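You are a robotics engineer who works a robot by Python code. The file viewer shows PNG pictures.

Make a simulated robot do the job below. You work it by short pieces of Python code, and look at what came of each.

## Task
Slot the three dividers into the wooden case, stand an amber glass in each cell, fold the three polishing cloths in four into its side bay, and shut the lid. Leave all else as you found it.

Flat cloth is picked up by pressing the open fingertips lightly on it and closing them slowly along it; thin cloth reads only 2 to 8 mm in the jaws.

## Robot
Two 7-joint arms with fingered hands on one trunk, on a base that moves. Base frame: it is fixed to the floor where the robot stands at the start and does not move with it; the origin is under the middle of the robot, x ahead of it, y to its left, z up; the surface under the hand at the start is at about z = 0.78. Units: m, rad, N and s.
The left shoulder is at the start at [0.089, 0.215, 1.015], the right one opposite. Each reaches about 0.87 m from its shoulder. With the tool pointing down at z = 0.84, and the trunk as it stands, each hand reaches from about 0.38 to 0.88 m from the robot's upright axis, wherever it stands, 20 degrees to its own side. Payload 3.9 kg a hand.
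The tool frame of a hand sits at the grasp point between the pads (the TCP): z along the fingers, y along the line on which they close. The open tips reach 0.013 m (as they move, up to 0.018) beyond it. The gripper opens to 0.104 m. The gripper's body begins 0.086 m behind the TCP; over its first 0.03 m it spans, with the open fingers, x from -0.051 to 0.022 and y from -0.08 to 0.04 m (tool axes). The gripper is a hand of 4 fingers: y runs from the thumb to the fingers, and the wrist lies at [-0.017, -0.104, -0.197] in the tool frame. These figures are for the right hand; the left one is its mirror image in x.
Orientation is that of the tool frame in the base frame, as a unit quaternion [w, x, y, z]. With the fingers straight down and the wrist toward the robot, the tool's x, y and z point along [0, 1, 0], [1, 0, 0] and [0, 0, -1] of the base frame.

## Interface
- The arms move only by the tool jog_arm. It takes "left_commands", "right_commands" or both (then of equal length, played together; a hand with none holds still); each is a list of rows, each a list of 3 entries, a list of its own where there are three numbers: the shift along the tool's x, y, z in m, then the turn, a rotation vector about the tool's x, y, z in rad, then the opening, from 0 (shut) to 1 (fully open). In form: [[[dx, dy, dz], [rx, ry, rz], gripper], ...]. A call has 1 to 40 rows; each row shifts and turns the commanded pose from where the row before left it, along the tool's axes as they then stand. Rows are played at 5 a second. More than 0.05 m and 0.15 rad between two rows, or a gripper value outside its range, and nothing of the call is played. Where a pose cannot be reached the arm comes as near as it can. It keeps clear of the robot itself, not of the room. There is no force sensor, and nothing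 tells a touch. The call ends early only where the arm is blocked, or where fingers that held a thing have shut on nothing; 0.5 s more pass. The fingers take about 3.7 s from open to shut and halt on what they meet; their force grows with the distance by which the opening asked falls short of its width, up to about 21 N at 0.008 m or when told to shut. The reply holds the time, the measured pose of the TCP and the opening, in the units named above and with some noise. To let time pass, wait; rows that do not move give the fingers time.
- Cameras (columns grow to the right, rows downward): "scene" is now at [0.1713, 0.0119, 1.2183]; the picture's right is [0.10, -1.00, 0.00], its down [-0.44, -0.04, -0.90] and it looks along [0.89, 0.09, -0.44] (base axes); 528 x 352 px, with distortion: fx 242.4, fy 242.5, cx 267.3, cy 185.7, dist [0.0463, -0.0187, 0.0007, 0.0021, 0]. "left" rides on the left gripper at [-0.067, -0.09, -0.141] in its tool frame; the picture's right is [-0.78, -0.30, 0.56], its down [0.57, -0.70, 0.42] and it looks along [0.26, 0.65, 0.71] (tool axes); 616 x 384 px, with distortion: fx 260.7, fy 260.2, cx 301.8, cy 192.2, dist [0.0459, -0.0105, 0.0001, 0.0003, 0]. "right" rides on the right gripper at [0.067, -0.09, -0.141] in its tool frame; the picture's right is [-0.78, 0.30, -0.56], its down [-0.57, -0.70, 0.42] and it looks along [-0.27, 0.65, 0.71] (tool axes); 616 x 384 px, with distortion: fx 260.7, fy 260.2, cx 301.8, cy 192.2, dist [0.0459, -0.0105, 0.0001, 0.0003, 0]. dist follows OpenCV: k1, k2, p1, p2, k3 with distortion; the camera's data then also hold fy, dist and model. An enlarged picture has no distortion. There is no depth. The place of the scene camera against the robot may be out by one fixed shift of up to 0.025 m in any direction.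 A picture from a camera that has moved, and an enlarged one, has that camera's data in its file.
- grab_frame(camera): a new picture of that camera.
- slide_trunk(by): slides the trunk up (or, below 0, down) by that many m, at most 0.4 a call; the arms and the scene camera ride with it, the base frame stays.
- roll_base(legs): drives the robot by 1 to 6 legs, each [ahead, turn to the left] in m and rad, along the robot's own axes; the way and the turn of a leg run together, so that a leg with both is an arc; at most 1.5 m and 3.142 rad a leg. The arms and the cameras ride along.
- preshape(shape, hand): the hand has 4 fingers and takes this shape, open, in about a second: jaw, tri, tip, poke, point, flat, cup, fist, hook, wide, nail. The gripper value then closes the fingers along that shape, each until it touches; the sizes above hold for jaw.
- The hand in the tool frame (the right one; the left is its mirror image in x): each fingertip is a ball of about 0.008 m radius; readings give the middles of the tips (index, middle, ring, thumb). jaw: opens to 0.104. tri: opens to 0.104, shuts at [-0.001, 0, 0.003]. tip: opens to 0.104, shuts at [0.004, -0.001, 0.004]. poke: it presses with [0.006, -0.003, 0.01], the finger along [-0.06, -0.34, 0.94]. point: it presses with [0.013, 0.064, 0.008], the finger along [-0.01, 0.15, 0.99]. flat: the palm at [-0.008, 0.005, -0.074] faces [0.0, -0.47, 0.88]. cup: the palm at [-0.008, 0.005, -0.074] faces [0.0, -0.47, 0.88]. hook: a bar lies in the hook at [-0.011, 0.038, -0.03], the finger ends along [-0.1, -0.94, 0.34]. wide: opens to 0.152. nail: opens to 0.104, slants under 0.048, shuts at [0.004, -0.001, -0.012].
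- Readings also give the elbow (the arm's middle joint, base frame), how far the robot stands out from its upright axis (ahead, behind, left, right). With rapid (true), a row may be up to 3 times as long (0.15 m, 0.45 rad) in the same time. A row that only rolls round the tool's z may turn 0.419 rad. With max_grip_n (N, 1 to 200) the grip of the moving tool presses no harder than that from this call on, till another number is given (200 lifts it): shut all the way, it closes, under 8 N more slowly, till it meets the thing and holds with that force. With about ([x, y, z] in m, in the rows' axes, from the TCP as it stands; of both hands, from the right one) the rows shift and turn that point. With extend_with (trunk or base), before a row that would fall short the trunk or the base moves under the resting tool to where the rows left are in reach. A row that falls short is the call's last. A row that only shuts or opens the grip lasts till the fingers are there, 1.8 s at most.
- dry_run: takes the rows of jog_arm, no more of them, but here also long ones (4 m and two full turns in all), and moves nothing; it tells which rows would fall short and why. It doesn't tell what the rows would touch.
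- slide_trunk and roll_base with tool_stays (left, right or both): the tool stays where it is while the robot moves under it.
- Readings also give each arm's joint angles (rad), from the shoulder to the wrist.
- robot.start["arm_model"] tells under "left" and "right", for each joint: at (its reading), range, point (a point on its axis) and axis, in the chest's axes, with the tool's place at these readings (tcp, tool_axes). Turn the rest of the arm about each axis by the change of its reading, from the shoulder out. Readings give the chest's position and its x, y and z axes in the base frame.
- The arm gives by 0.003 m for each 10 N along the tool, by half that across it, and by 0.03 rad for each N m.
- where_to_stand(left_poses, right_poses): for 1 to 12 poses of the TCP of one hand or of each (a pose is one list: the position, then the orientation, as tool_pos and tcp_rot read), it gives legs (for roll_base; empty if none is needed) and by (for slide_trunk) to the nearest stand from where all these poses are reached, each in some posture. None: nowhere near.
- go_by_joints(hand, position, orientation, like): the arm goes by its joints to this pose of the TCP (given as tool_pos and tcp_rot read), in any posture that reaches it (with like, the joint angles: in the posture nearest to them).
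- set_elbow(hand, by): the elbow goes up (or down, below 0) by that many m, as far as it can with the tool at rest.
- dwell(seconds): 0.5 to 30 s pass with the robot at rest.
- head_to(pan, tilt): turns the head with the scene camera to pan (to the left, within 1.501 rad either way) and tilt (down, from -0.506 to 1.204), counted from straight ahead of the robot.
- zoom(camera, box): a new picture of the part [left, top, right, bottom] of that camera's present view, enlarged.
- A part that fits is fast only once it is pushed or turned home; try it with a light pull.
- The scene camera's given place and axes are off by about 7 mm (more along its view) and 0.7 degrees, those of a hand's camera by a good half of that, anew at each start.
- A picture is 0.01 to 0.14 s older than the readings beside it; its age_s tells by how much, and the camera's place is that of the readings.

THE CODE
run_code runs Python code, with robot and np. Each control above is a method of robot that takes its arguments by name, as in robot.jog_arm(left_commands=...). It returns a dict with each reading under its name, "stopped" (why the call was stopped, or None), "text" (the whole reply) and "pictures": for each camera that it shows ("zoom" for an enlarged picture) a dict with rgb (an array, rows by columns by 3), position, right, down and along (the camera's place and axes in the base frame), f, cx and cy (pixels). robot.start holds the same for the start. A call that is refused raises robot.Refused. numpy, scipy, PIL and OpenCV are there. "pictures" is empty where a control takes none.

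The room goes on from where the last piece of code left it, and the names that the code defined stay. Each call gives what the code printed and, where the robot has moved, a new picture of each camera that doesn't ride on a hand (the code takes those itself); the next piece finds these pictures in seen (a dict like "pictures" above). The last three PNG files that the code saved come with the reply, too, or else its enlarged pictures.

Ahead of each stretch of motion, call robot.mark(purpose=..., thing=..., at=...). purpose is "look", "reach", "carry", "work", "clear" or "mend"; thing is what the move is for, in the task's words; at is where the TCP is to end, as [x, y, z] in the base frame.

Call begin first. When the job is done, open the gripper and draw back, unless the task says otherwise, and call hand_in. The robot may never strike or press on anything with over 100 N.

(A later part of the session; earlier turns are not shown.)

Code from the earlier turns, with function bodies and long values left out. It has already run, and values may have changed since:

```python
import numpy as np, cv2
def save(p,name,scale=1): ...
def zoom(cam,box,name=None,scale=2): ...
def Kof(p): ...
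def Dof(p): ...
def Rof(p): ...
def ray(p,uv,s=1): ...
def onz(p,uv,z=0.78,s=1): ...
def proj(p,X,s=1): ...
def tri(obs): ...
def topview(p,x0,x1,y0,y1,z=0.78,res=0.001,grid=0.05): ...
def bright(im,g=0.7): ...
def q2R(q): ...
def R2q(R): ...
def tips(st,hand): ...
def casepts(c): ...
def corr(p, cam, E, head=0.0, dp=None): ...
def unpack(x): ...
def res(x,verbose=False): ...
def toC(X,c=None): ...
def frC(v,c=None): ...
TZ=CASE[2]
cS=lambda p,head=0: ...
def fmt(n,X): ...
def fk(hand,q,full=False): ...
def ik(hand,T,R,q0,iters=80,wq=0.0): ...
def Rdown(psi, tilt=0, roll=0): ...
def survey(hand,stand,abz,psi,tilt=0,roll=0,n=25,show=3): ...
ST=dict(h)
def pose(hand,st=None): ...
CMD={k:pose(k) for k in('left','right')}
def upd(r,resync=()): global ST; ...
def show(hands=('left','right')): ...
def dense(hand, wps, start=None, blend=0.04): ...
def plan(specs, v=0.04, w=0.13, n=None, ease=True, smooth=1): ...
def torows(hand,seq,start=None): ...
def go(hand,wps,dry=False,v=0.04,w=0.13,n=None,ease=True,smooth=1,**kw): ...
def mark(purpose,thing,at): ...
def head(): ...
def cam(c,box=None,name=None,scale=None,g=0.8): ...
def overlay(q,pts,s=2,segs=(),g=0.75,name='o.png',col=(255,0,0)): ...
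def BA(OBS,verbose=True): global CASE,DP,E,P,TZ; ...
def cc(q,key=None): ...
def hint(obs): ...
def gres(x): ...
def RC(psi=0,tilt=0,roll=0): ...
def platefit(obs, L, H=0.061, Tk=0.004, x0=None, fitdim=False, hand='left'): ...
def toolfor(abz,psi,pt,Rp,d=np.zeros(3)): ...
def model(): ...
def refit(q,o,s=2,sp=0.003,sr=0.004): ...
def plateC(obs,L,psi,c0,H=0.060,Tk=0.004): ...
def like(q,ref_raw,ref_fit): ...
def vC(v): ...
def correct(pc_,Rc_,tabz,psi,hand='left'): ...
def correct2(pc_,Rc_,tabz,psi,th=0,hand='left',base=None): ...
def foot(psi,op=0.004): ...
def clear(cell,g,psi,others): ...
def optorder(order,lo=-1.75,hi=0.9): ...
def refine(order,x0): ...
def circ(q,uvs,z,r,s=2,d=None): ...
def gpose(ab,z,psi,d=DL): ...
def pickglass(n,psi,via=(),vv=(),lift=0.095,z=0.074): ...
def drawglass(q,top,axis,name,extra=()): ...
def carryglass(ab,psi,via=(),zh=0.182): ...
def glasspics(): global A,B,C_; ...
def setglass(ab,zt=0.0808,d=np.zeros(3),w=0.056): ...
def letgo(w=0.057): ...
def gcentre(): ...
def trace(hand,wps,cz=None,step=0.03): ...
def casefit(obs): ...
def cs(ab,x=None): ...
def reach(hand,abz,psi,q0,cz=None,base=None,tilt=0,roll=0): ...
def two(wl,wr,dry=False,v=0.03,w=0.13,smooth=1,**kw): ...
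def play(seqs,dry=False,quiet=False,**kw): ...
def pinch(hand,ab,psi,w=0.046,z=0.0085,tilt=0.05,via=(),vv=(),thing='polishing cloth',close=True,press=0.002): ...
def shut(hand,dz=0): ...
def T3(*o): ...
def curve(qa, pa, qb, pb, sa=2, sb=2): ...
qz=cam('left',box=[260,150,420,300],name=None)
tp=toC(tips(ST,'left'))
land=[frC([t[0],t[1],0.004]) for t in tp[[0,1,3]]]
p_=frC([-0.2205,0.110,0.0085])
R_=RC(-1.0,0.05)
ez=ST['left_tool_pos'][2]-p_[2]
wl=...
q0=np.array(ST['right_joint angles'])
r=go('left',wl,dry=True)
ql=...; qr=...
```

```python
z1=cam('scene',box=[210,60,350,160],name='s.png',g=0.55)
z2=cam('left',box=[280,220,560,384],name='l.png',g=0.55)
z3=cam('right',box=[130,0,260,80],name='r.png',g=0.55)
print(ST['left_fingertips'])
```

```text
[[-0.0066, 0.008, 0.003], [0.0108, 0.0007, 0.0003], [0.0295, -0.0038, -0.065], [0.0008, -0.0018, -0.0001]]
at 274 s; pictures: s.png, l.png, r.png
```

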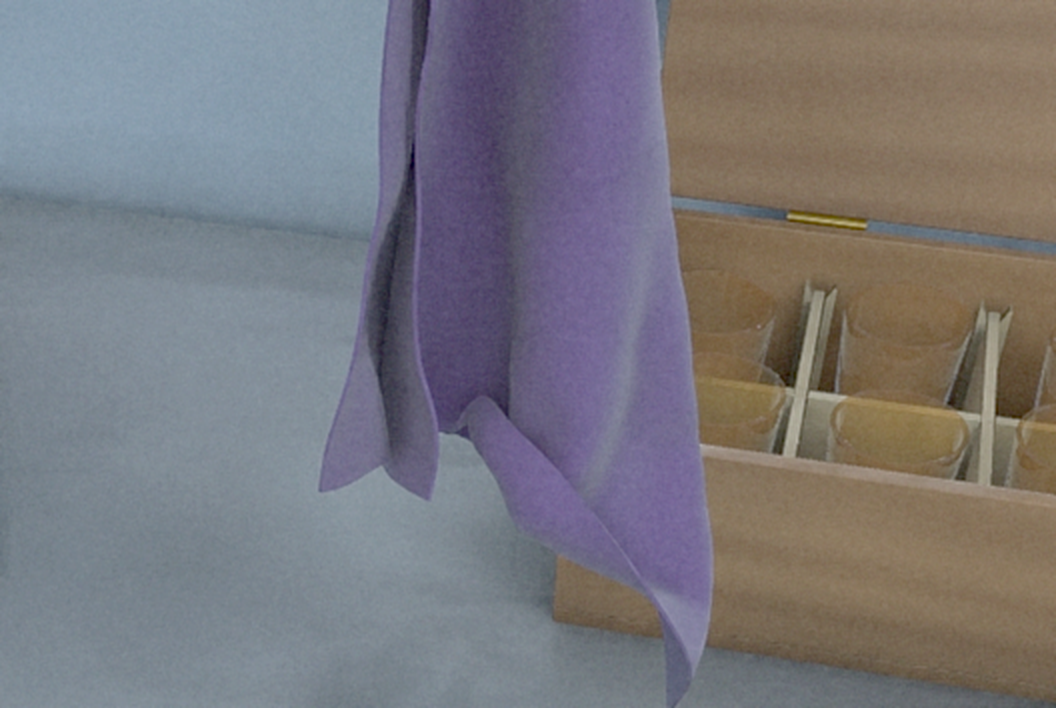

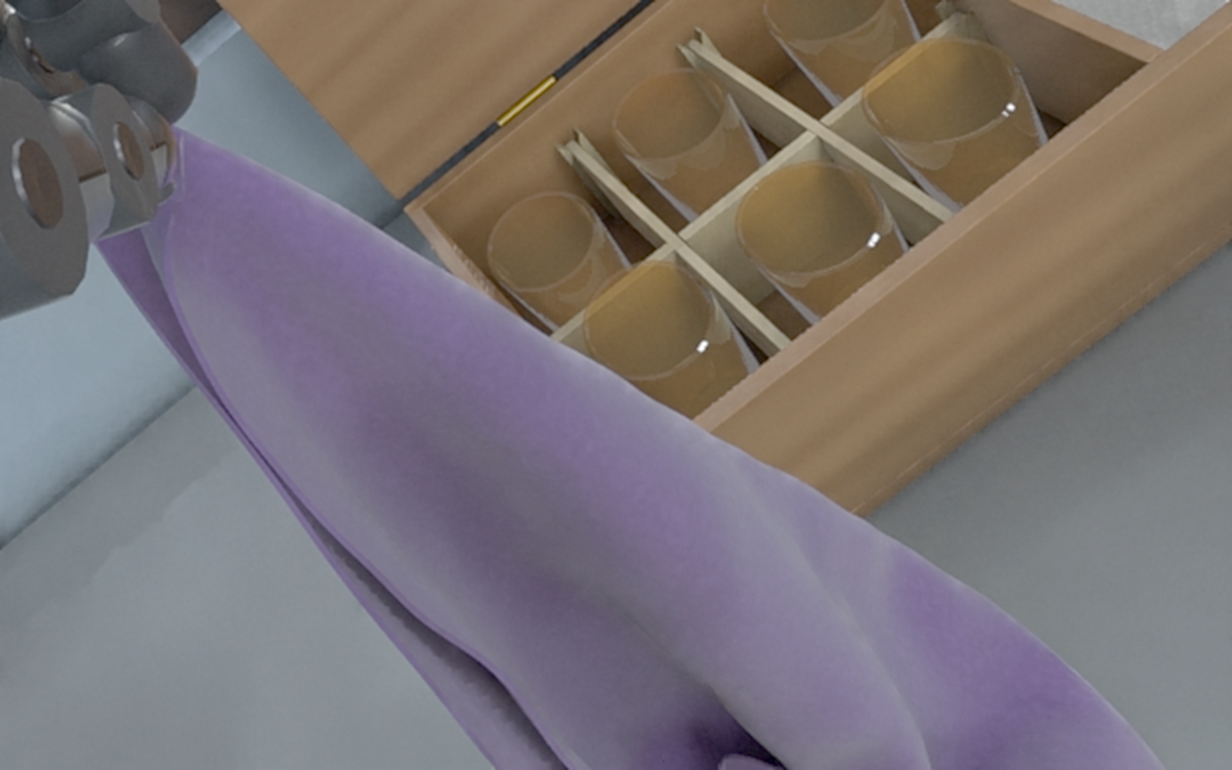

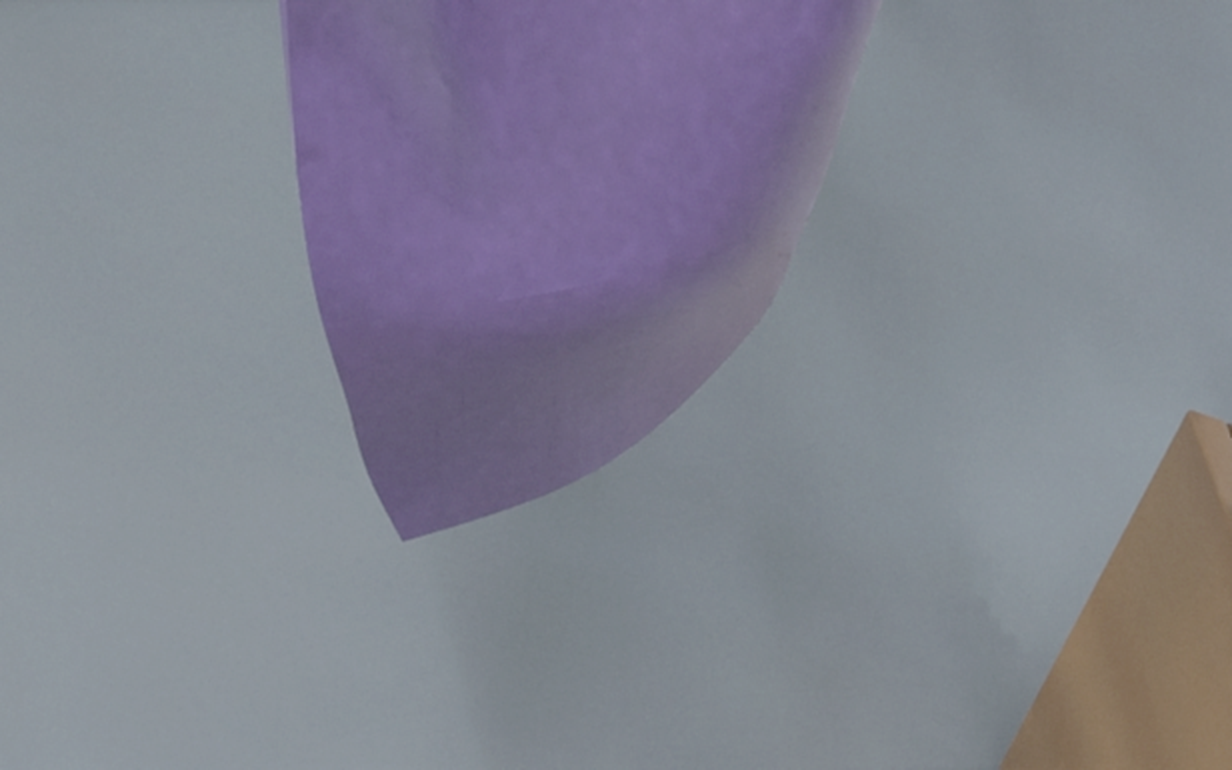

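```python
z4=cam('scene',box=[220,0,330,75],name='s.png',g=0.55)
print('near hem');h1=curve(z1,[(428,10),(420,90),(415,160),(417,260),(422,360),(435,440),(430,498)],z2,[(165,220),(178,290),(215,385),(300,500),(420,615),(490,665),(565,768)])
print('far hem');h2=curve(z1,[(388,10),(383,120),(377,220),(360,310),(343,380),(320,490)],z2,[(100,245),(200,385),(300,520),(400,645),(490,768)])
print('lowest',T3((z1,(678,706),2),(z3,(403,541),2)))
top=ST['left_tool_pos']
for uv in [(320,490),(430,498)]:
    o,d=ray(z1,uv,2)
    for t in np.arange(0.45,0.66,0.03):
        X=o+d/np.linalg.norm(d)*t;print(uv,round(t,2),toC(X).round(3),round(np.linalg.norm(X-top),3))
```

```text
near hem
(428, 10) [ 0.1904 -0.1015  0.1727] [0.0001 0.0001]
(420, 90) [ 0.332  -0.1388  0.0739] [0.0002 0.0002]
(415, 160) [ 0.5241 -0.1883 -0.0593] [0.0001 0.0001]
(417, 260) [ 1.2451 -0.36   -0.532 ] [0.0003 0.0003]
(422, 360) [-0.0961 -0.0433  0.1808] [0.0072 0.0072]
(435, 440) [-0.0821 -0.0466  0.1426] [0.0119 0.0119]
(430, 498) [-0.0569 -0.0555  0.1001] [0.0134 0.0134]
far hem
(388, 10) [-0.1599 -0.0304  0.3135] [0.0009 0.0009]
(383, 120) [-0.1491 -0.0365  0.2818] [0.0025 0.0025]
(377, 220) [-0.1275 -0.046   0.243 ] [0.0041 0.0041]
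(360, 310) [-0.1    -0.0594  0.1978] [0.0041 0.0041]
(343, 380) [-0.0715 -0.0735  0.1533] [0.0035 0.0035]
(320, 490) [-0.0251 -0.0978  0.0714] [0.0029 0.0029]
lowest (array([-0.1292,  0.0639,  0.0768]), array([0.0031, 0.0031]))
(320, 490) 0.45 [-0.232 -0.03   0.225] 0.232
(320, 490) 0.48 [-0.209 -0.037  0.208] 0.243
(320, 490) 0.51 [-0.185 -0.045  0.19 ] 0.257
(320, 490) 0.54 [-0.162 -0.052  0.173] 0.274
(320, 490) 0.57 [-0.139 -0.059  0.156] 0.292
(320, 490) 0.6 [-0.115 -0.067  0.138] 0.313
(320, 490) 0.63 [-0.092 -0.074  0.121] 0.335
(320, 490) 0.66 [-0.069 -0.081  0.104] 0.358
(430, 498) 0.45 [-0.226 -0.003  0.223] 0.23
(430, 498) 0.48 [-0.203 -0.008  0.206] 0.241
(430, 498) 0.51 [-0.179 -0.014  0.188] 0.255
(430, 498) 0.54 [-0.155 -0.019  0.171] 0.271
(430, 498) 0.57 [-0.131 -0.025  0.153] 0.29
(430, 498) 0.6 [-0.108 -0.03   0.136] 0.311
(430, 498) 0.63 [-0.084 -0.036  0.118] 0.332
(430, 498) 0.66 [-0.06  -0.041  0.101] 0.355
at 274 s; pictures: s.png
```

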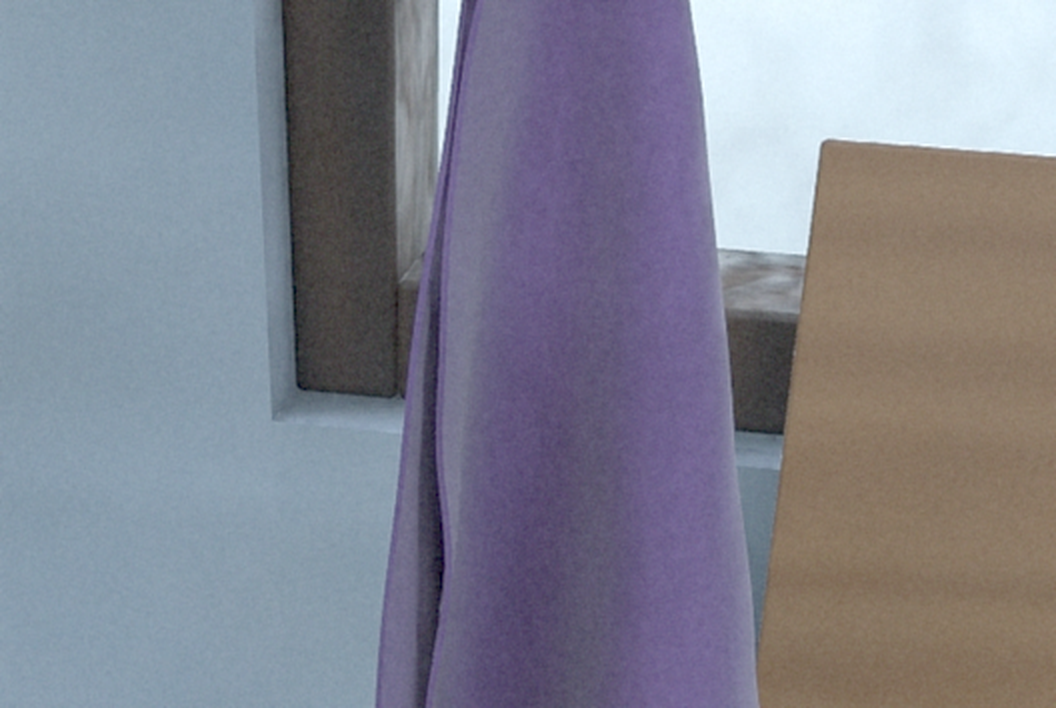

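```python
ql0=np.array(ST['left_joint angles'])
for t in (0.45,):
  q=ql0
  for ps in (0.2,0.5,0.8,1.1,1.4):
    q=reach('left',(-0.13,-0.02,0.44),ps,q,tilt=t)
q0=np.array(ST['right_joint angles'])
for ro in (1.0,1.3,1.57):
  q=reach('right',(-0.15,0.1,0.18),0.2,q0,roll=0.8)
  for ps in (-0.2,-0.5,-0.8,-1.1):
    q=reach('right',(-0.15,0.0,0.185),ps,q,roll=ro)
```

```text
left (-0.13, -0.02, 0.44) 0.2 err 0.000 margin 0.58 [ 2.08  1.18 -1.47  1.93  1.11 -1.39  1.42] elb [-0.5  -0.28  0.48]
left (-0.13, -0.02, 0.44) 0.5 err 0.000 margin 0.34 [ 2.13  1.01 -1.52  1.81  1.12 -1.66  1.61] elb [-0.48 -0.24  0.5 ]
left (-0.13, -0.02, 0.44) 0.8 err 0.000 margin 0.11 [ 2.17  0.83 -1.57  1.62  1.17 -1.9   1.76] elb [-0.46 -0.19  0.5 ]
left (-0.13, -0.02, 0.44) 1.1 err 0.000 margin 0.03 [ 2.32  0.62 -1.81  1.36  1.41 -1.98  1.9 ] elb [-0.46 -0.13  0.53]
left (-0.13, -0.02, 0.44) 1.4 err 0.000 margin 0.03 [ 2.44  0.29 -2.23  0.95  1.83 -1.98  1.9 ] elb [-0.47 -0.03  0.52]
right (-0.15, 0.1, 0.18) 0.2 err 0.000 margin 0.49 [ 1.27  1.23 -1.24  2.02  1.37 -0.5   1.32] elb [-0.46  0.53  0.33]
right (-0.15, 0.0, 0.185) -0.2 err 0.000 margin 0.49 [ 1.05  0.85 -1.13  2.03  0.37 -0.84  2.3 ] elb [-0.42  0.47  0.23]
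right (-0.15, 0.0, 0.185) -0.5 err 0.000 margin 0.48 [ 1.04  0.7  -1.15  2.03  0.17 -1.23  2.51] elb [-0.41  0.43  0.21]
right (-0.15, 0.0, 0.185) -0.8 err 0.000 margin 0.32 [ 1.09  0.53 -1.19  1.95  0.09 -1.6   2.68] elb [-0.39  0.38  0.2 ]
right (-0.15, 0.0, 0.185) -1.1 err 0.000 margin 0.10 [ 1.16  0.33 -1.21  1.78  0.06 -1.9   2.82] elb [-0.39  0.32  0.2 ]
right (-0.15, 0.1, 0.18) 0.2 err 0.000 margin 0.49 [ 1.27  1.23 -1.24  2.02  1.37 -0.5   1.32] elb [-0.46  0.53  0.33]
right (-0.15, 0.0, 0.185) -0.2 err 0.000 margin 0.55 [ 0.69  0.67 -0.9   1.97  0.06 -0.63  2.32] elb [-0.47  0.45  0.13]
right (-0.15, 0.0, 0.185) -0.5 err 0.000 margin 0.55 [ 0.61  0.46 -0.89  1.96 -0.27 -0.99  2.44] elb [-0.48  0.4   0.09]
right (-0.15, 0.0, 0.185) -0.8 err 0.000 margin 0.45 [ 0.62  0.26 -0.94  1.86 -0.53 -1.31  2.55] elb [-0.48  0.35  0.07]
right (-0.15, 0.0, 0.185) -1.1 err 0.000 margin 0.35 [ 0.69  0.07 -0.97  1.67 -0.71 -1.59  2.65] elb [-0.47  0.29  0.08]
right (-0.15, 0.1, 0.18) 0.2 err 0.000 margin 0.49 [ 1.27  1.23 -1.24  2.02  1.37 -0.5   1.32] elb [-0.46  0.53  0.33]
right (-0.15, 0.0, 0.185) -0.2 err 0.000 margin 0.64 [ 0.4   0.36 -0.69  1.88 -0.06 -0.4   2.16] elb [-0.53  0.39  0.05]
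right (-0.15, 0.0, 0.185) -0.5 err 0.000 margin 0.38 [ 0.21 -0.02 -0.62  1.84 -0.57 -0.54  2.17] elb [-0.59  0.29  0.02]
right (-0.15, 0.0, 0.185) -0.8 err 0.000 margin 0.05 [ 0.05 -0.35 -0.58  1.7  -1.22 -0.56  2.43] elb [-0.64  0.21  0.03]
right (-0.15, 0.0, 0.185) -1.1 err 0.000 margin 0.03 [ 0.17 -0.37 -0.63  1.53 -1.54 -0.93  2.76] elb [-0.62  0.2   0.04]
at 274 s; pictures: none, as the robot has not moved
```

```python
wl=[(frC([-0.13,-0.025,0.44]),RC(0.25,0.5)),(frC([-0.11,-0.05,0.44]),RC(0.7,0.55))]
wr=[(frC([-0.14,0.2,0.225]),RC(0.25,0,0.5),0.4),(frC([-0.165,0.055,0.235]),RC(-0.35,0,1.0),0.35)]
trace('left',wl);trace('right',wr)
r=two(wl,wr,dry=True,v=0.035)
if 'every row' in r['text']:
    mark('reach','purple polishing cloth, second corner',frC([-0.12,-0.06,0.18]))
    two(wl,wr,v=0.035)
    qs=cam('scene',box=[170,40,350,160],name='s.png',g=0.6);qr=cam('right',name='r.png',g=0.6)
```

```text
err 0.0001 minb -0.317 margin 0.23 [ 2.12  0.94 -1.59  1.72  1.01 -1.78  1.7 ] elb [-0.46 -0.23  0.49] wr [-0.27  0.06  0.55]
err 0.0002 minb 0.160 margin 0.28 [ 1.12  1.06 -1.11  2.22  0.43 -1.    2.45] elb [-0.44  0.51  0.28] wr [-0.32  0.18  0.33]
dry 14 every row is in reach
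left fingertips at the last pose, as now bent (base frame): [[0.637, 0.364, 1.227], [0.621, 0.375, 1.227], [0.579, 0.371, 1.279], [0.624, 0.364, 1.225]]
right fingertips at the last pose, as now bent (base frame): [[0.588, 0.262, 1.028], [0.583, 0.252, 1.011], [0.522, 0.218, 1.026], [0.53, 0.285, 1.02]]
left pos [0.6265 0.3658 1.2262] C [-0.1115 -0.0501  0.4403] err [-0.0015  0.0003  0.0003] rot [-0.002 -0.007  0.003] w 0.0 q [2.124, 0.949, -1.587, 1.73, 1.009, -1.778, 1.698] elb [-0.46 -0.23  0.49]
right pos [0.5575 0.269  1.0218] C [-0.1661  0.0555  0.2359] err [-0.0011 -0.0004  0.0009] rot [ 0.001 -0.001 -0.001] w 0.0369 q [1.14, 1.073, -1.121, 2.234, 0.442, -0.993, 2.454] elb [-0.44  0.51  0.28]
t 277.3 stopped None base [-0.0331, 0.3061, -0.112] chest [-0.029, 0.306, 1.0781]
at 279 s; pictures: scene, s.png, r.png
```

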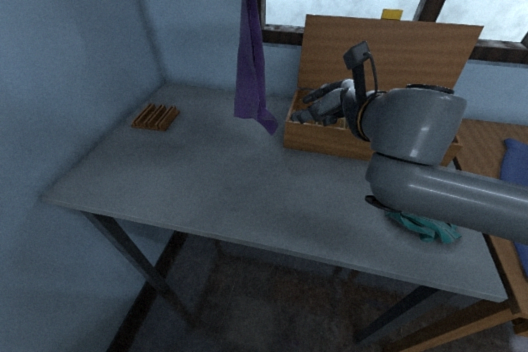

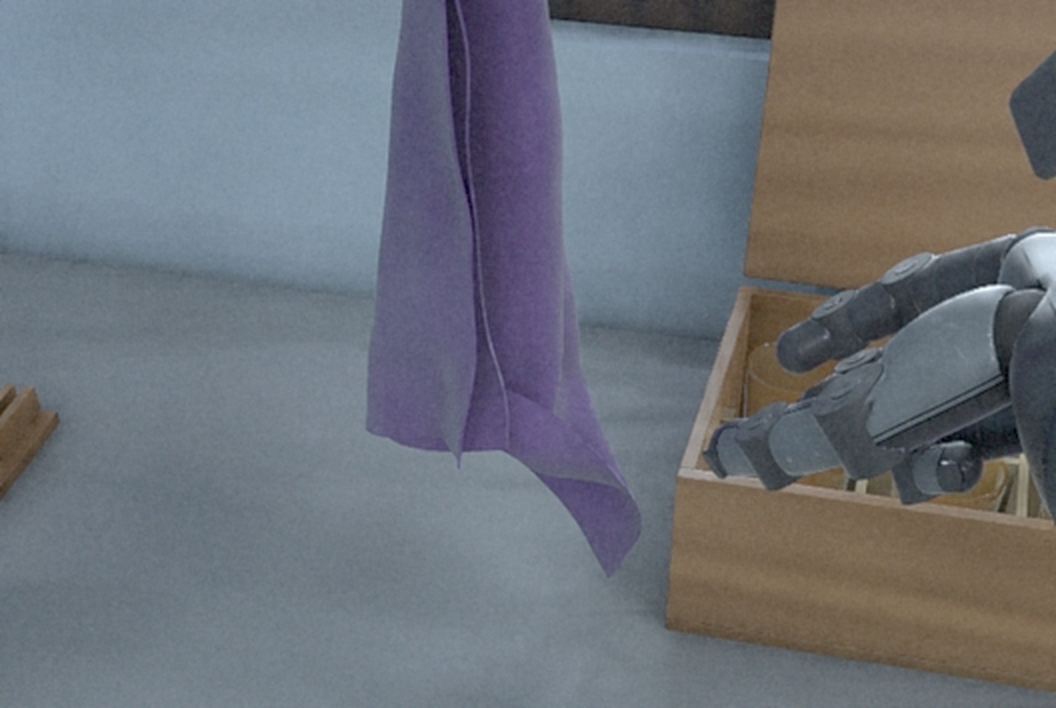

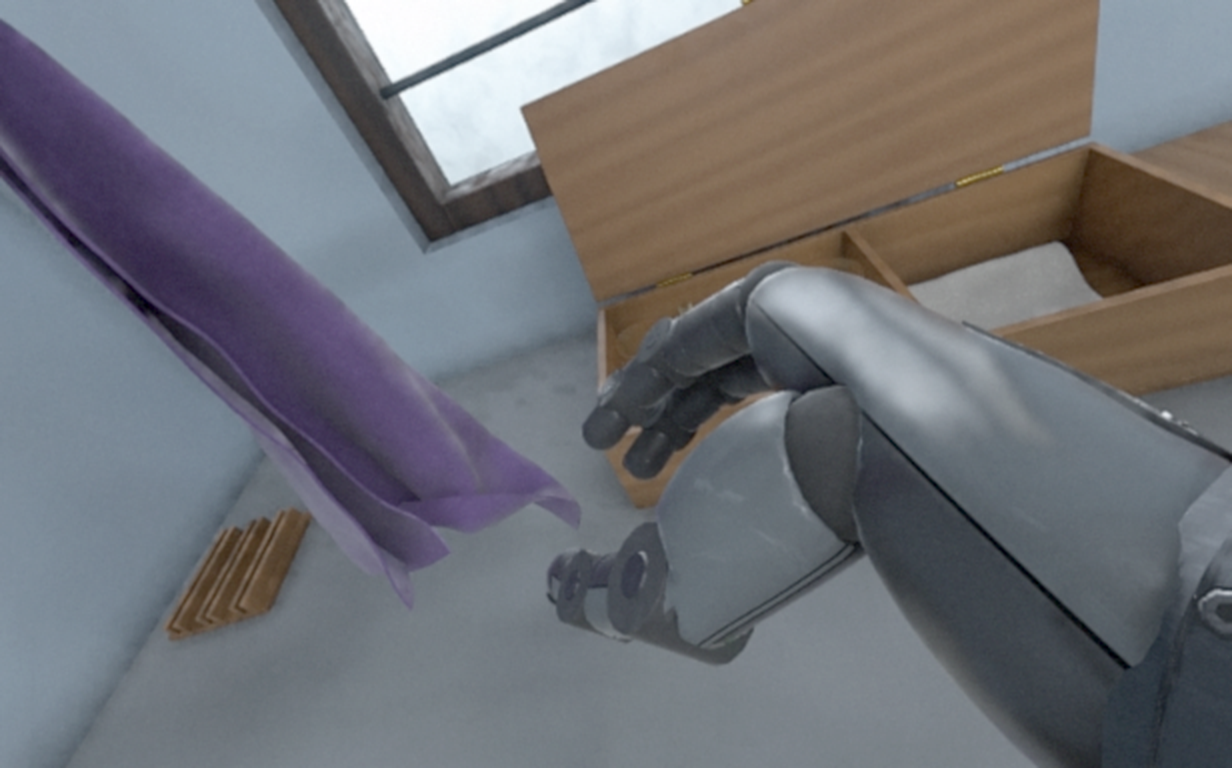

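```python
zs=cam('scene',box=[222,85,292,140],name='s.png',g=0.5);zr=cam('right',box=[120,190,310,315],name='r.png',g=0.5)
print('N',T3((qs,(506,450),2),(qr,(450,553),2)))
print('F',T3((qs,(459,467),2),(qr,(411,608),2)))
print('low',T3((qs,(609,576),2),(qr,(576,527),2)))
```

```text
N (array([-0.1278, -0.0473,  0.1796]), array([0.002, 0.002]))
F (array([-0.1568, -0.0563,  0.1881]), array([0.0032, 0.0032]))
low (array([-0.0552, -0.0217,  0.0745]), array([0.0009, 0.0009]))
at 280 s; pictures: s.png, r.png
```

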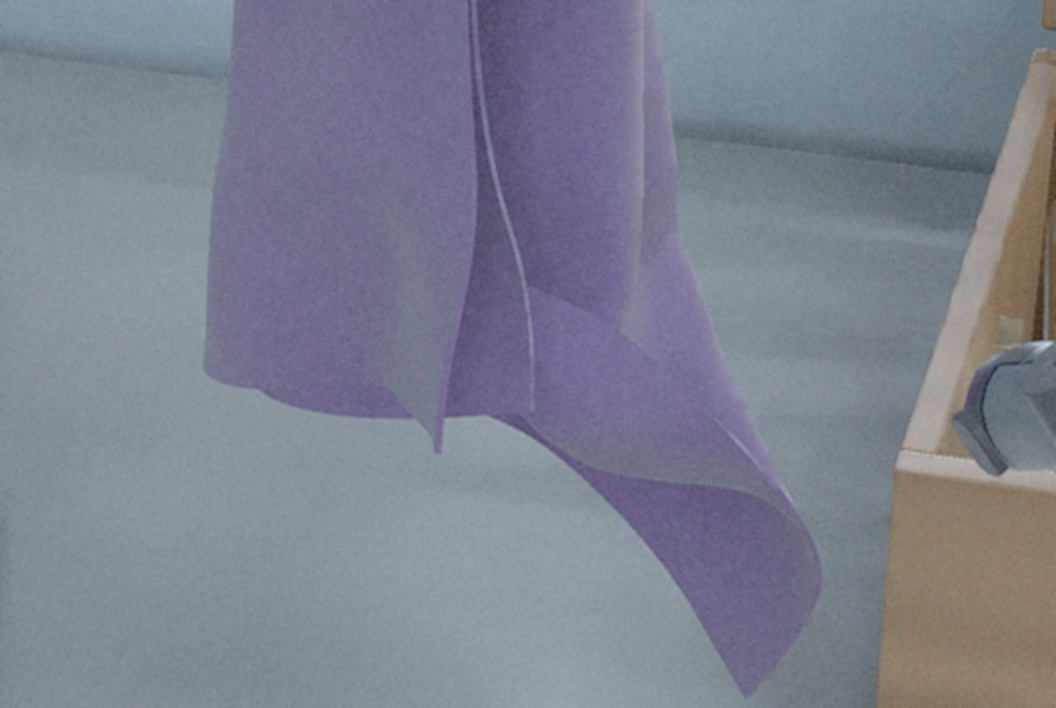

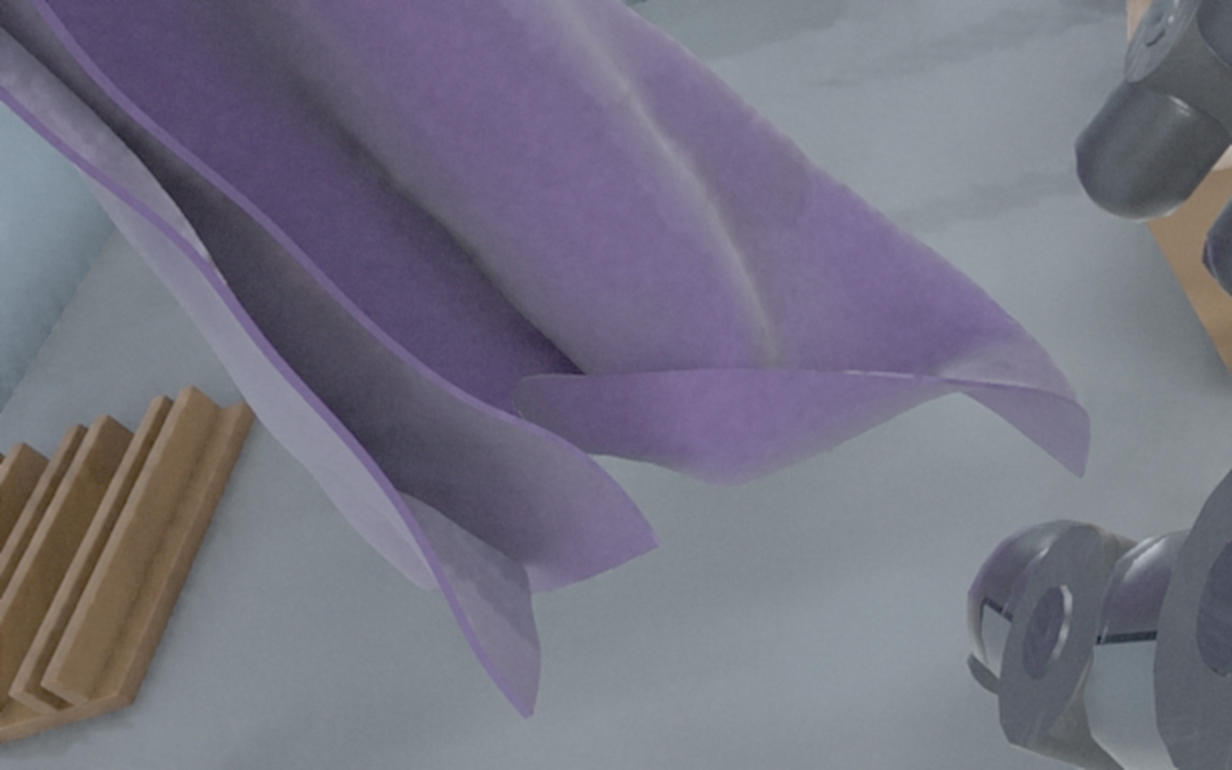

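```python
print('cams',toC(zs['position']).round(3),toC(zr['position']).round(3))
print('N',T3((zs,(533,411),2),(zr,(658,545),2)))
print('F',T3((zs,(438,454),2),(zr,(529,716),2)))
print('low',T3((zs,(748,697),2),(zr,(1081,477),2)))
for dz in (0,-0.01,-0.02):
    print(dz,[toC(onz(zs,u,TZ+0.176+dz*k,2)).round(3) for k,u in enumerate([(533,411),(430,417),(330,412)])],[toC(onz(zr,u,TZ+0.176+dz*k,2)).round(3) for k,u in enumerate([(658,545),(533,592)])])
print('N hem');curve(zs,[(531,350),(520,270),(500,190),(485,110)],zr,[(657,545),(610,480),(540,425),(450,385),(360,315),(260,215),(150,125),(45,5)])
print('F hem');curve(zs,[(447,380),(462,300),(473,200),(473,110)],zr,[(529,716),(480,660),(430,560),(380,480),(290,380),(210,270),(90,170),(0,92)])
```

```text
cams [-0.583  0.079  0.484] [-0.274  0.103  0.371]
N (array([-0.135 , -0.0432,  0.1857]), array([0.001, 0.001]))
F (array([-0.1646, -0.051 ,  0.1951]), array([0.001, 0.001]))
low (array([-0.0629, -0.0176,  0.0768]), array([0.0017, 0.0017]))
0 [array([-0.119, -0.048,  0.176]), array([-0.125, -0.065,  0.176]), array([-0.128, -0.082,  0.176])] [array([-0.129, -0.05 ,  0.176]), array([-0.132, -0.072,  0.176])]
-0.01 [array([-0.119, -0.048,  0.176]), array([-0.11 , -0.07 ,  0.166]), array([-0.098, -0.093,  0.156])] [array([-0.129, -0.05 ,  0.176]), array([-0.125, -0.081,  0.166])]
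-0.02 [array([-0.119, -0.048,  0.176]), array([-0.095, -0.074,  0.156]), array([-0.068, -0.103,  0.136])] [array([-0.129, -0.05 ,  0.176]), array([-0.117, -0.09 ,  0.156])]
N hem
(531, 350) [-0.1305 -0.0451  0.1952] [0.0001 0.0001]
(520, 270) [-0.1298 -0.0468  0.2094] [0.0001 0.0001]
(500, 190) [-0.1323 -0.049   0.2244] [0.0001 0.0001]
(485, 110) [-0.1329 -0.0509  0.2381] [0. 0.]
F hem
(447, 380) [-0.1621 -0.0503  0.2082] [0.0001 0.0001]
(462, 300) [-0.1589 -0.0481  0.2205] [0.0001 0.0001]
(473, 200) [-0.1546 -0.047   0.2351] [0.0001 0.0001]
(473, 110) [-0.1522 -0.0472  0.2483] [0.0001 0.0001]
at 280 s; pictures: none, as the robot has not moved
```

```python
print('fold',T3((zs,(530,287),2),(zr,(522,378),2)));print('bulge',T3((zs,(637,335),2),(zr,(770,360),2)))
Rn=RC(-0.08,0,1.05)
wp=[(frC([-0.137,0.01,0.222]),RC(-0.15,0,1.05),0.22),(frC([-0.131,-0.022,0.212]),Rn,0.17)]
r=go('right',wp,dry=True)
if 'every row' in r['text']:
    go('right',wp,v=[0.025,0.015])
    zs=cam('scene',box=[215,75,305,140],name='s.png',g=0.5);zr=cam('right',box=[170,150,360,310],name='r.png',g=0.5)
    print(toC(tips(ST,'right')).round(4))
```

```text
fold (array([-0.1233, -0.0491,  0.2088]), array([0.006, 0.006]))
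bulge (array([-0.0976, -0.0339,  0.1791]), array([0.0013, 0.0013]))
dry 4 every row is in reach
right fingertips at the last pose, as now bent (base frame): [[0.629, 0.343, 1.005], [0.626, 0.333, 0.988], [0.581, 0.282, 1.0], [0.576, 0.349, 0.998]]
right pos [0.6015 0.3406 0.9986] C [-0.1327 -0.0216  0.2127] err [-0.0017 -0.0002  0.0007] rot [-0.002  0.001  0.004] w 0.0186 q [1.183, 0.859, -1.187, 1.92, 0.515, -0.646, 2.25] elb [-0.41  0.46  0.26]
t 281.9 stopped None base [-0.0331, 0.3061, -0.112] chest [-0.0291, 0.3056, 1.0795]
[[-0.1164 -0.0279  0.2178]
 [-0.1169 -0.017   0.2009]
 [-0.1451  0.0388  0.2135]
 [-0.1503 -0.025   0.2115]]
at 282 s; pictures: scene, s.png, r.png
```

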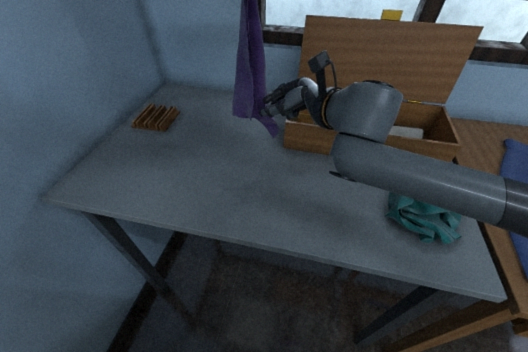

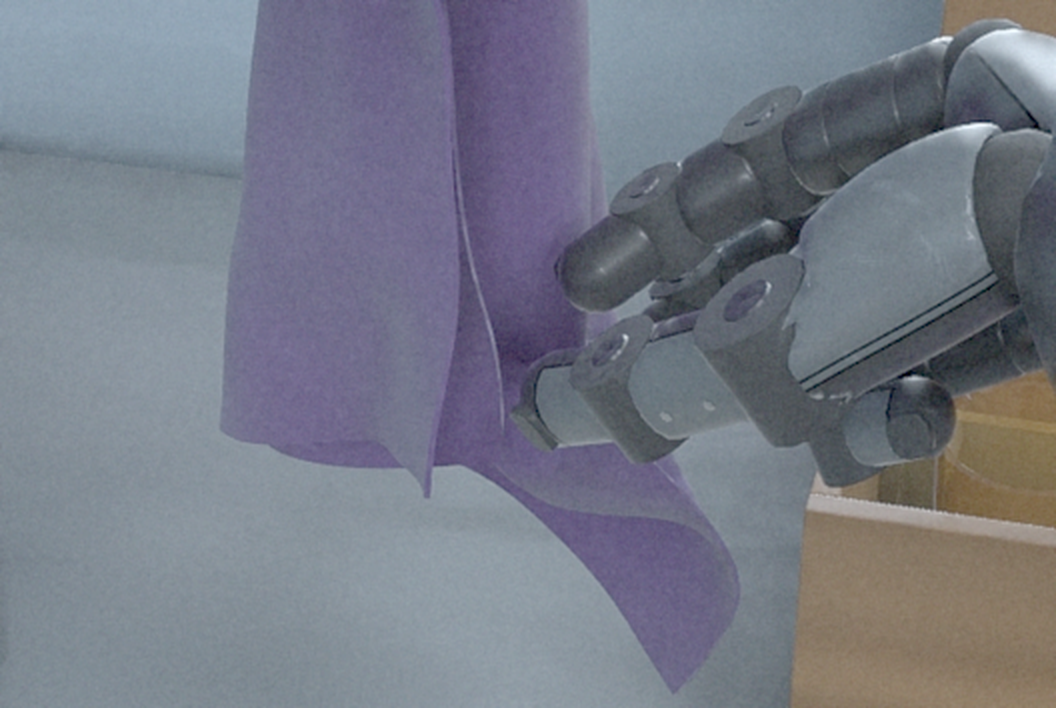

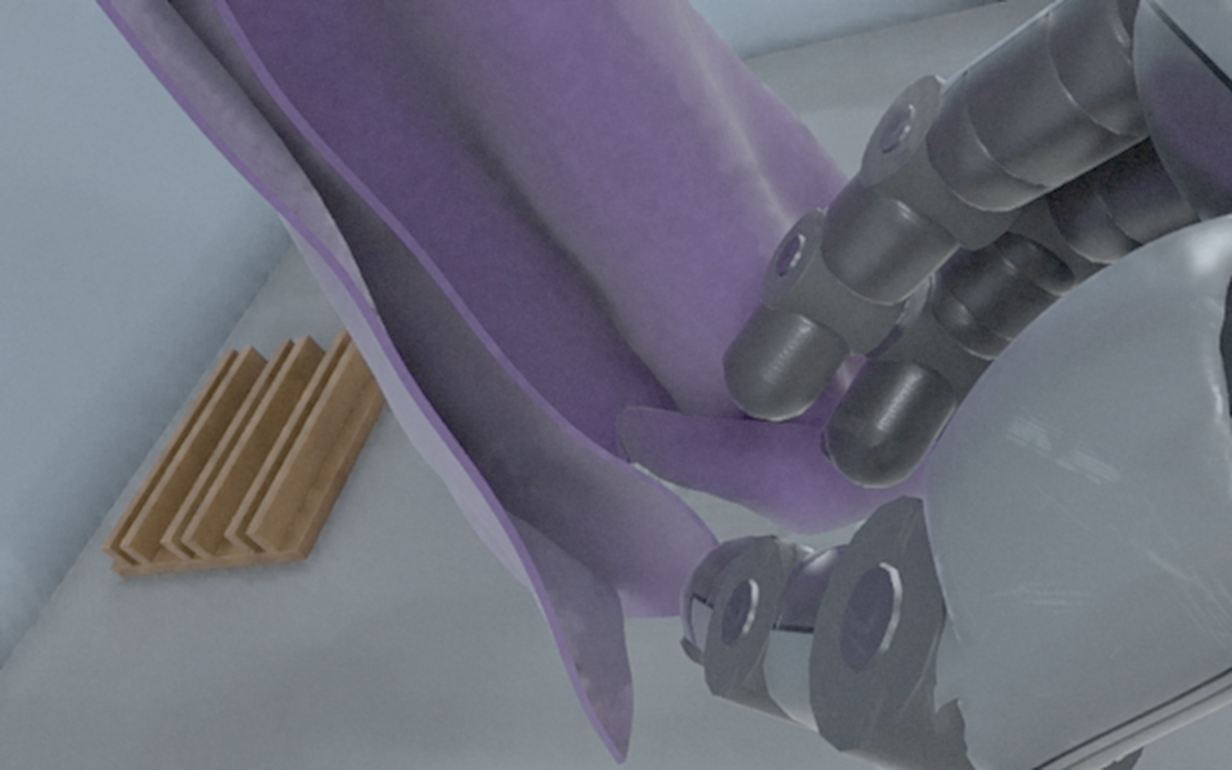

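```python
print('F',T3((qr,(411,608),2),(zr,(622,762),2)),T3((zs,(427,498),2),(zr,(622,762),2)))
print('N hem');curve(zs,[(503,420),(498,370),(488,320),(472,250)],zr,[(730,560),(716,538),(680,495),(620,458),(560,420),(490,345),(420,255),(320,140),(230,15)])
print('F hem');curve(zs,[(433,440),(443,380),(455,300),(458,220)],zr,[(622,762),(580,690),(540,590),(490,490),(420,395),(380,320),(290,215)])
tp=toC(tips(ST,'right'));sh=np.array([-0.131,-0.058,0.2])-toC(ST['right_tool_pos'])
overlay(zr,[frC(t+sh) for t in tp[[0,1,3]]]+[frC(t) for t in tp[[0,1,3]]],g=0.5)
```

```text
F (array([-0.166 , -0.0448,  0.1986]), array([0.0012, 0.0012])) (array([-0.1648, -0.0492,  0.1959]), array([0.0009, 0.0009]))
N hem
(503, 420) [-0.13   -0.0441  0.1931] [0. 0.]
(498, 370) [-0.1291 -0.0451  0.2034] [0.0001 0.0001]
(488, 320) [-0.1309 -0.0464  0.2149] [0. 0.]
(472, 250) [-0.1342 -0.0482  0.2309] [0. 0.]
F hem
(433, 440) [-0.1615 -0.0491  0.2071] [0. 0.]
(443, 380) [-0.1588 -0.0475  0.2183] [0. 0.]
(455, 300) [-0.1554 -0.0456  0.2327] [0.0001 0.0001]
(458, 220) [-0.152  -0.0455  0.2463] [0.0001 0.0001]
at 282 s; pictures: o.png
```

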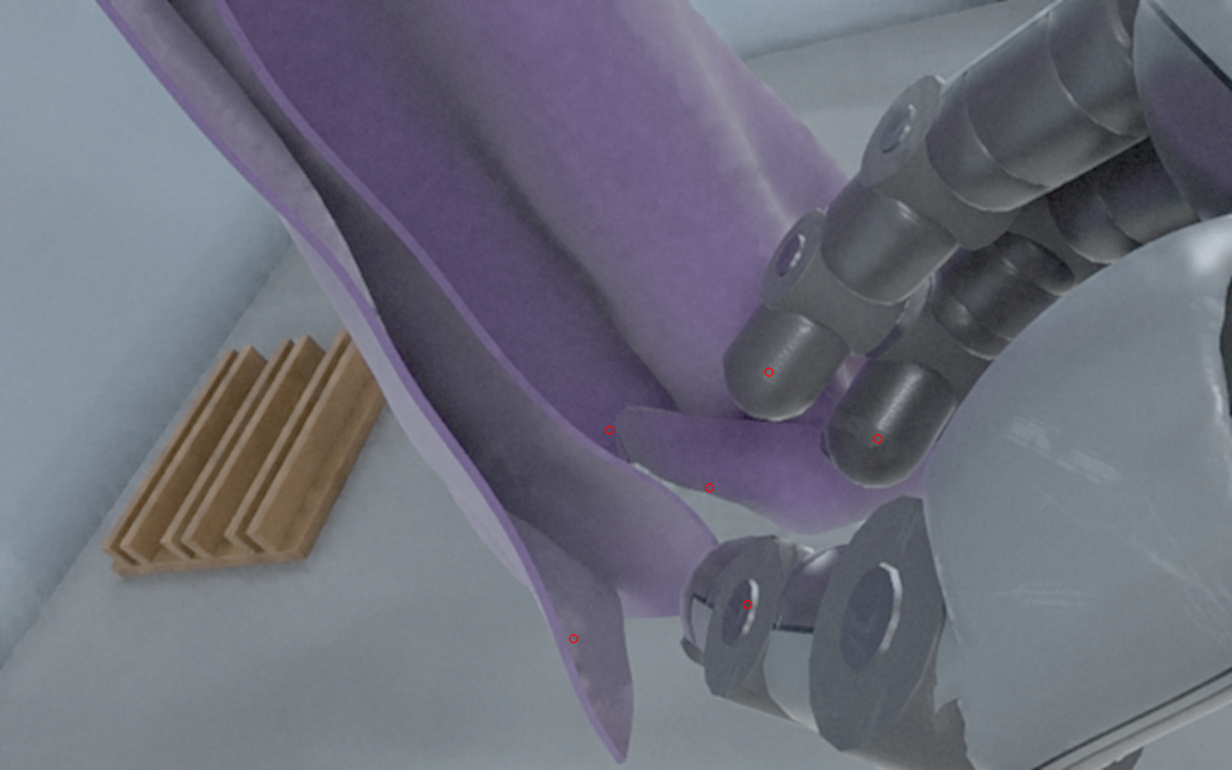

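```python
p_=frC([-0.127,-0.057,0.199])
mark('reach','purple polishing cloth, second corner',p_)
go('right',[(frC([-0.127,-0.036,0.207]),Rn,0.17),(p_,)],v=[0.01,0.008],smooth=0)
zs=cam('scene',box=[215,75,305,140],name='s.png',g=0.5);zr=cam('right',box=[170,150,360,310],name='r.png',g=0.5)
```

```text
right pos [0.6104 0.3747 0.9861] C [-0.1287 -0.0566  0.2002] err [-0.0018 -0.0001  0.0012] rot [-0.002  0.001  0.004] w 0.0179 q [1.185, 0.731, -1.194, 1.827, 0.459, -0.672, 2.26] elb [-0.39  0.43  0.25]
t 283.5 stopped None base [-0.0331, 0.3061, -0.112] chest [-0.029, 0.3057, 1.0795]
at 284 s; pictures: scene, s.png, r.png
```

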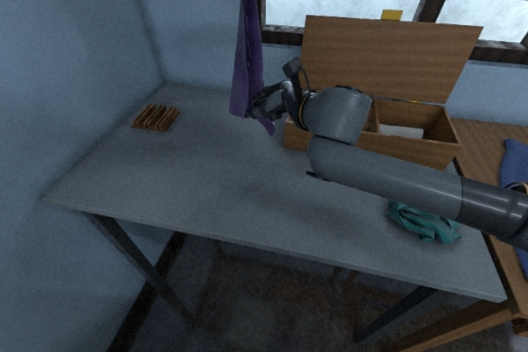

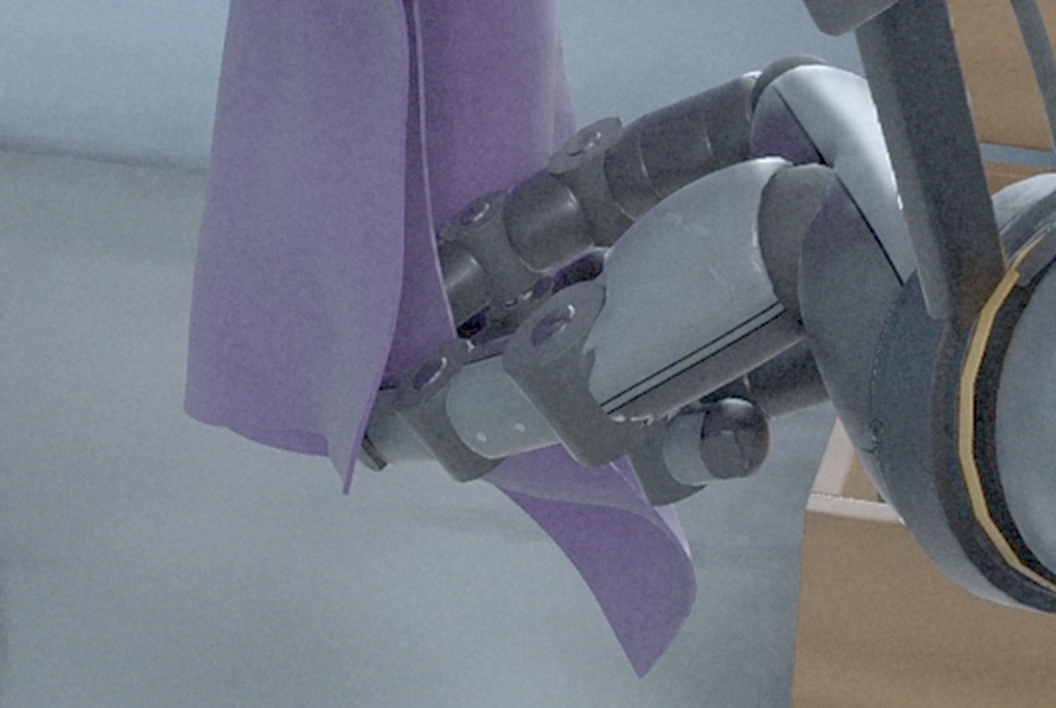

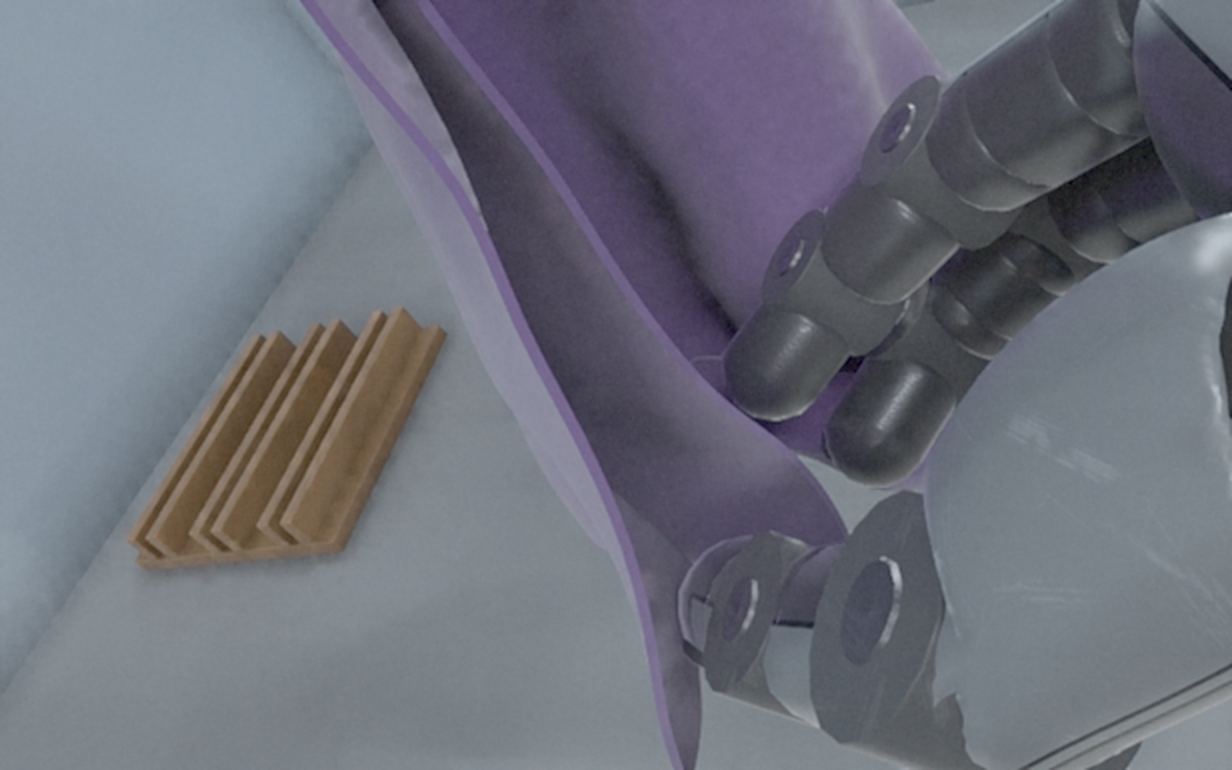

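```python
print('N hem');curve(zs,[(452,335),(440,280),(430,200)],zr,[(848,540),(825,492),(790,448),(720,392),(660,325),(590,225),(500,100),(425,0)])
print(toC(tips(ST,'right')).round(4))
for u in [(848,540),(825,492),(790,448),(720,392)]:
    o,d=ray(zr,u,2);oc=toC(o);dc=toC(o+d)-oc;print(u,(oc+dc*(-0.131-oc[0])/dc[0]).round(4))
```

```text
N hem
(452, 335) [-0.1284 -0.0546  0.2093] [0. 0.]
(440, 280) [-0.1309 -0.0558  0.222 ] [0. 0.]
(430, 200) [-0.1326 -0.0566  0.2389] [0. 0.]
[[-0.1124 -0.0629  0.2053]
 [-0.113  -0.052   0.1884]
 [-0.1411  0.0037  0.201 ]
 [-0.1463 -0.06    0.199 ]]
(848, 540) [-0.131  -0.0527  0.1894]
(825, 492) [-0.131  -0.0513  0.2012]
(790, 448) [-0.131  -0.052   0.2114]
(720, 392) [-0.131  -0.0564  0.2238]
at 284 s; pictures: none, as the robot has not moved
```

```python
p0=CMD['right'][0];p_=frC([-0.127,-0.063,0.2])
play({'right':[(p0+(p_-p0)*0.4,Rn,0.13),(p0+(p_-p0)*0.8,Rn,0.09),(p_,Rn,0.05),(p_,Rn,0),(p_,Rn,0),(p_,Rn,0)]})
print(ST['right_fingertips'])
zs=cam('scene',box=[215,75,305,140],name='s.png',g=0.5);zr=cam('right',box=[170,150,360,310],name='r.png',g=0.5)
```

```text
right pos [0.6117 0.3806 0.9869] C [-0.1283 -0.0626  0.201 ] err [-0.0013 -0.0002  0.001 ] rot [-0.002  0.001  0.004] w 0.0038 q [1.19, 0.712, -1.194, 1.813, 0.457, -0.679, 2.26] elb [-0.39  0.42  0.24]
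t 285.9 stopped None base [-0.0331, 0.3061, -0.112] chest [-0.0291, 0.3057, 1.0795]
[[0.0085, 0.01, 0.0037], [-0.011, 0.0061, 0.0015], [-0.0294, -0.0051, -0.0639], [0.001, -0.0008, -0.0002]]
at 286 s; pictures: scene, s.png, r.png
```

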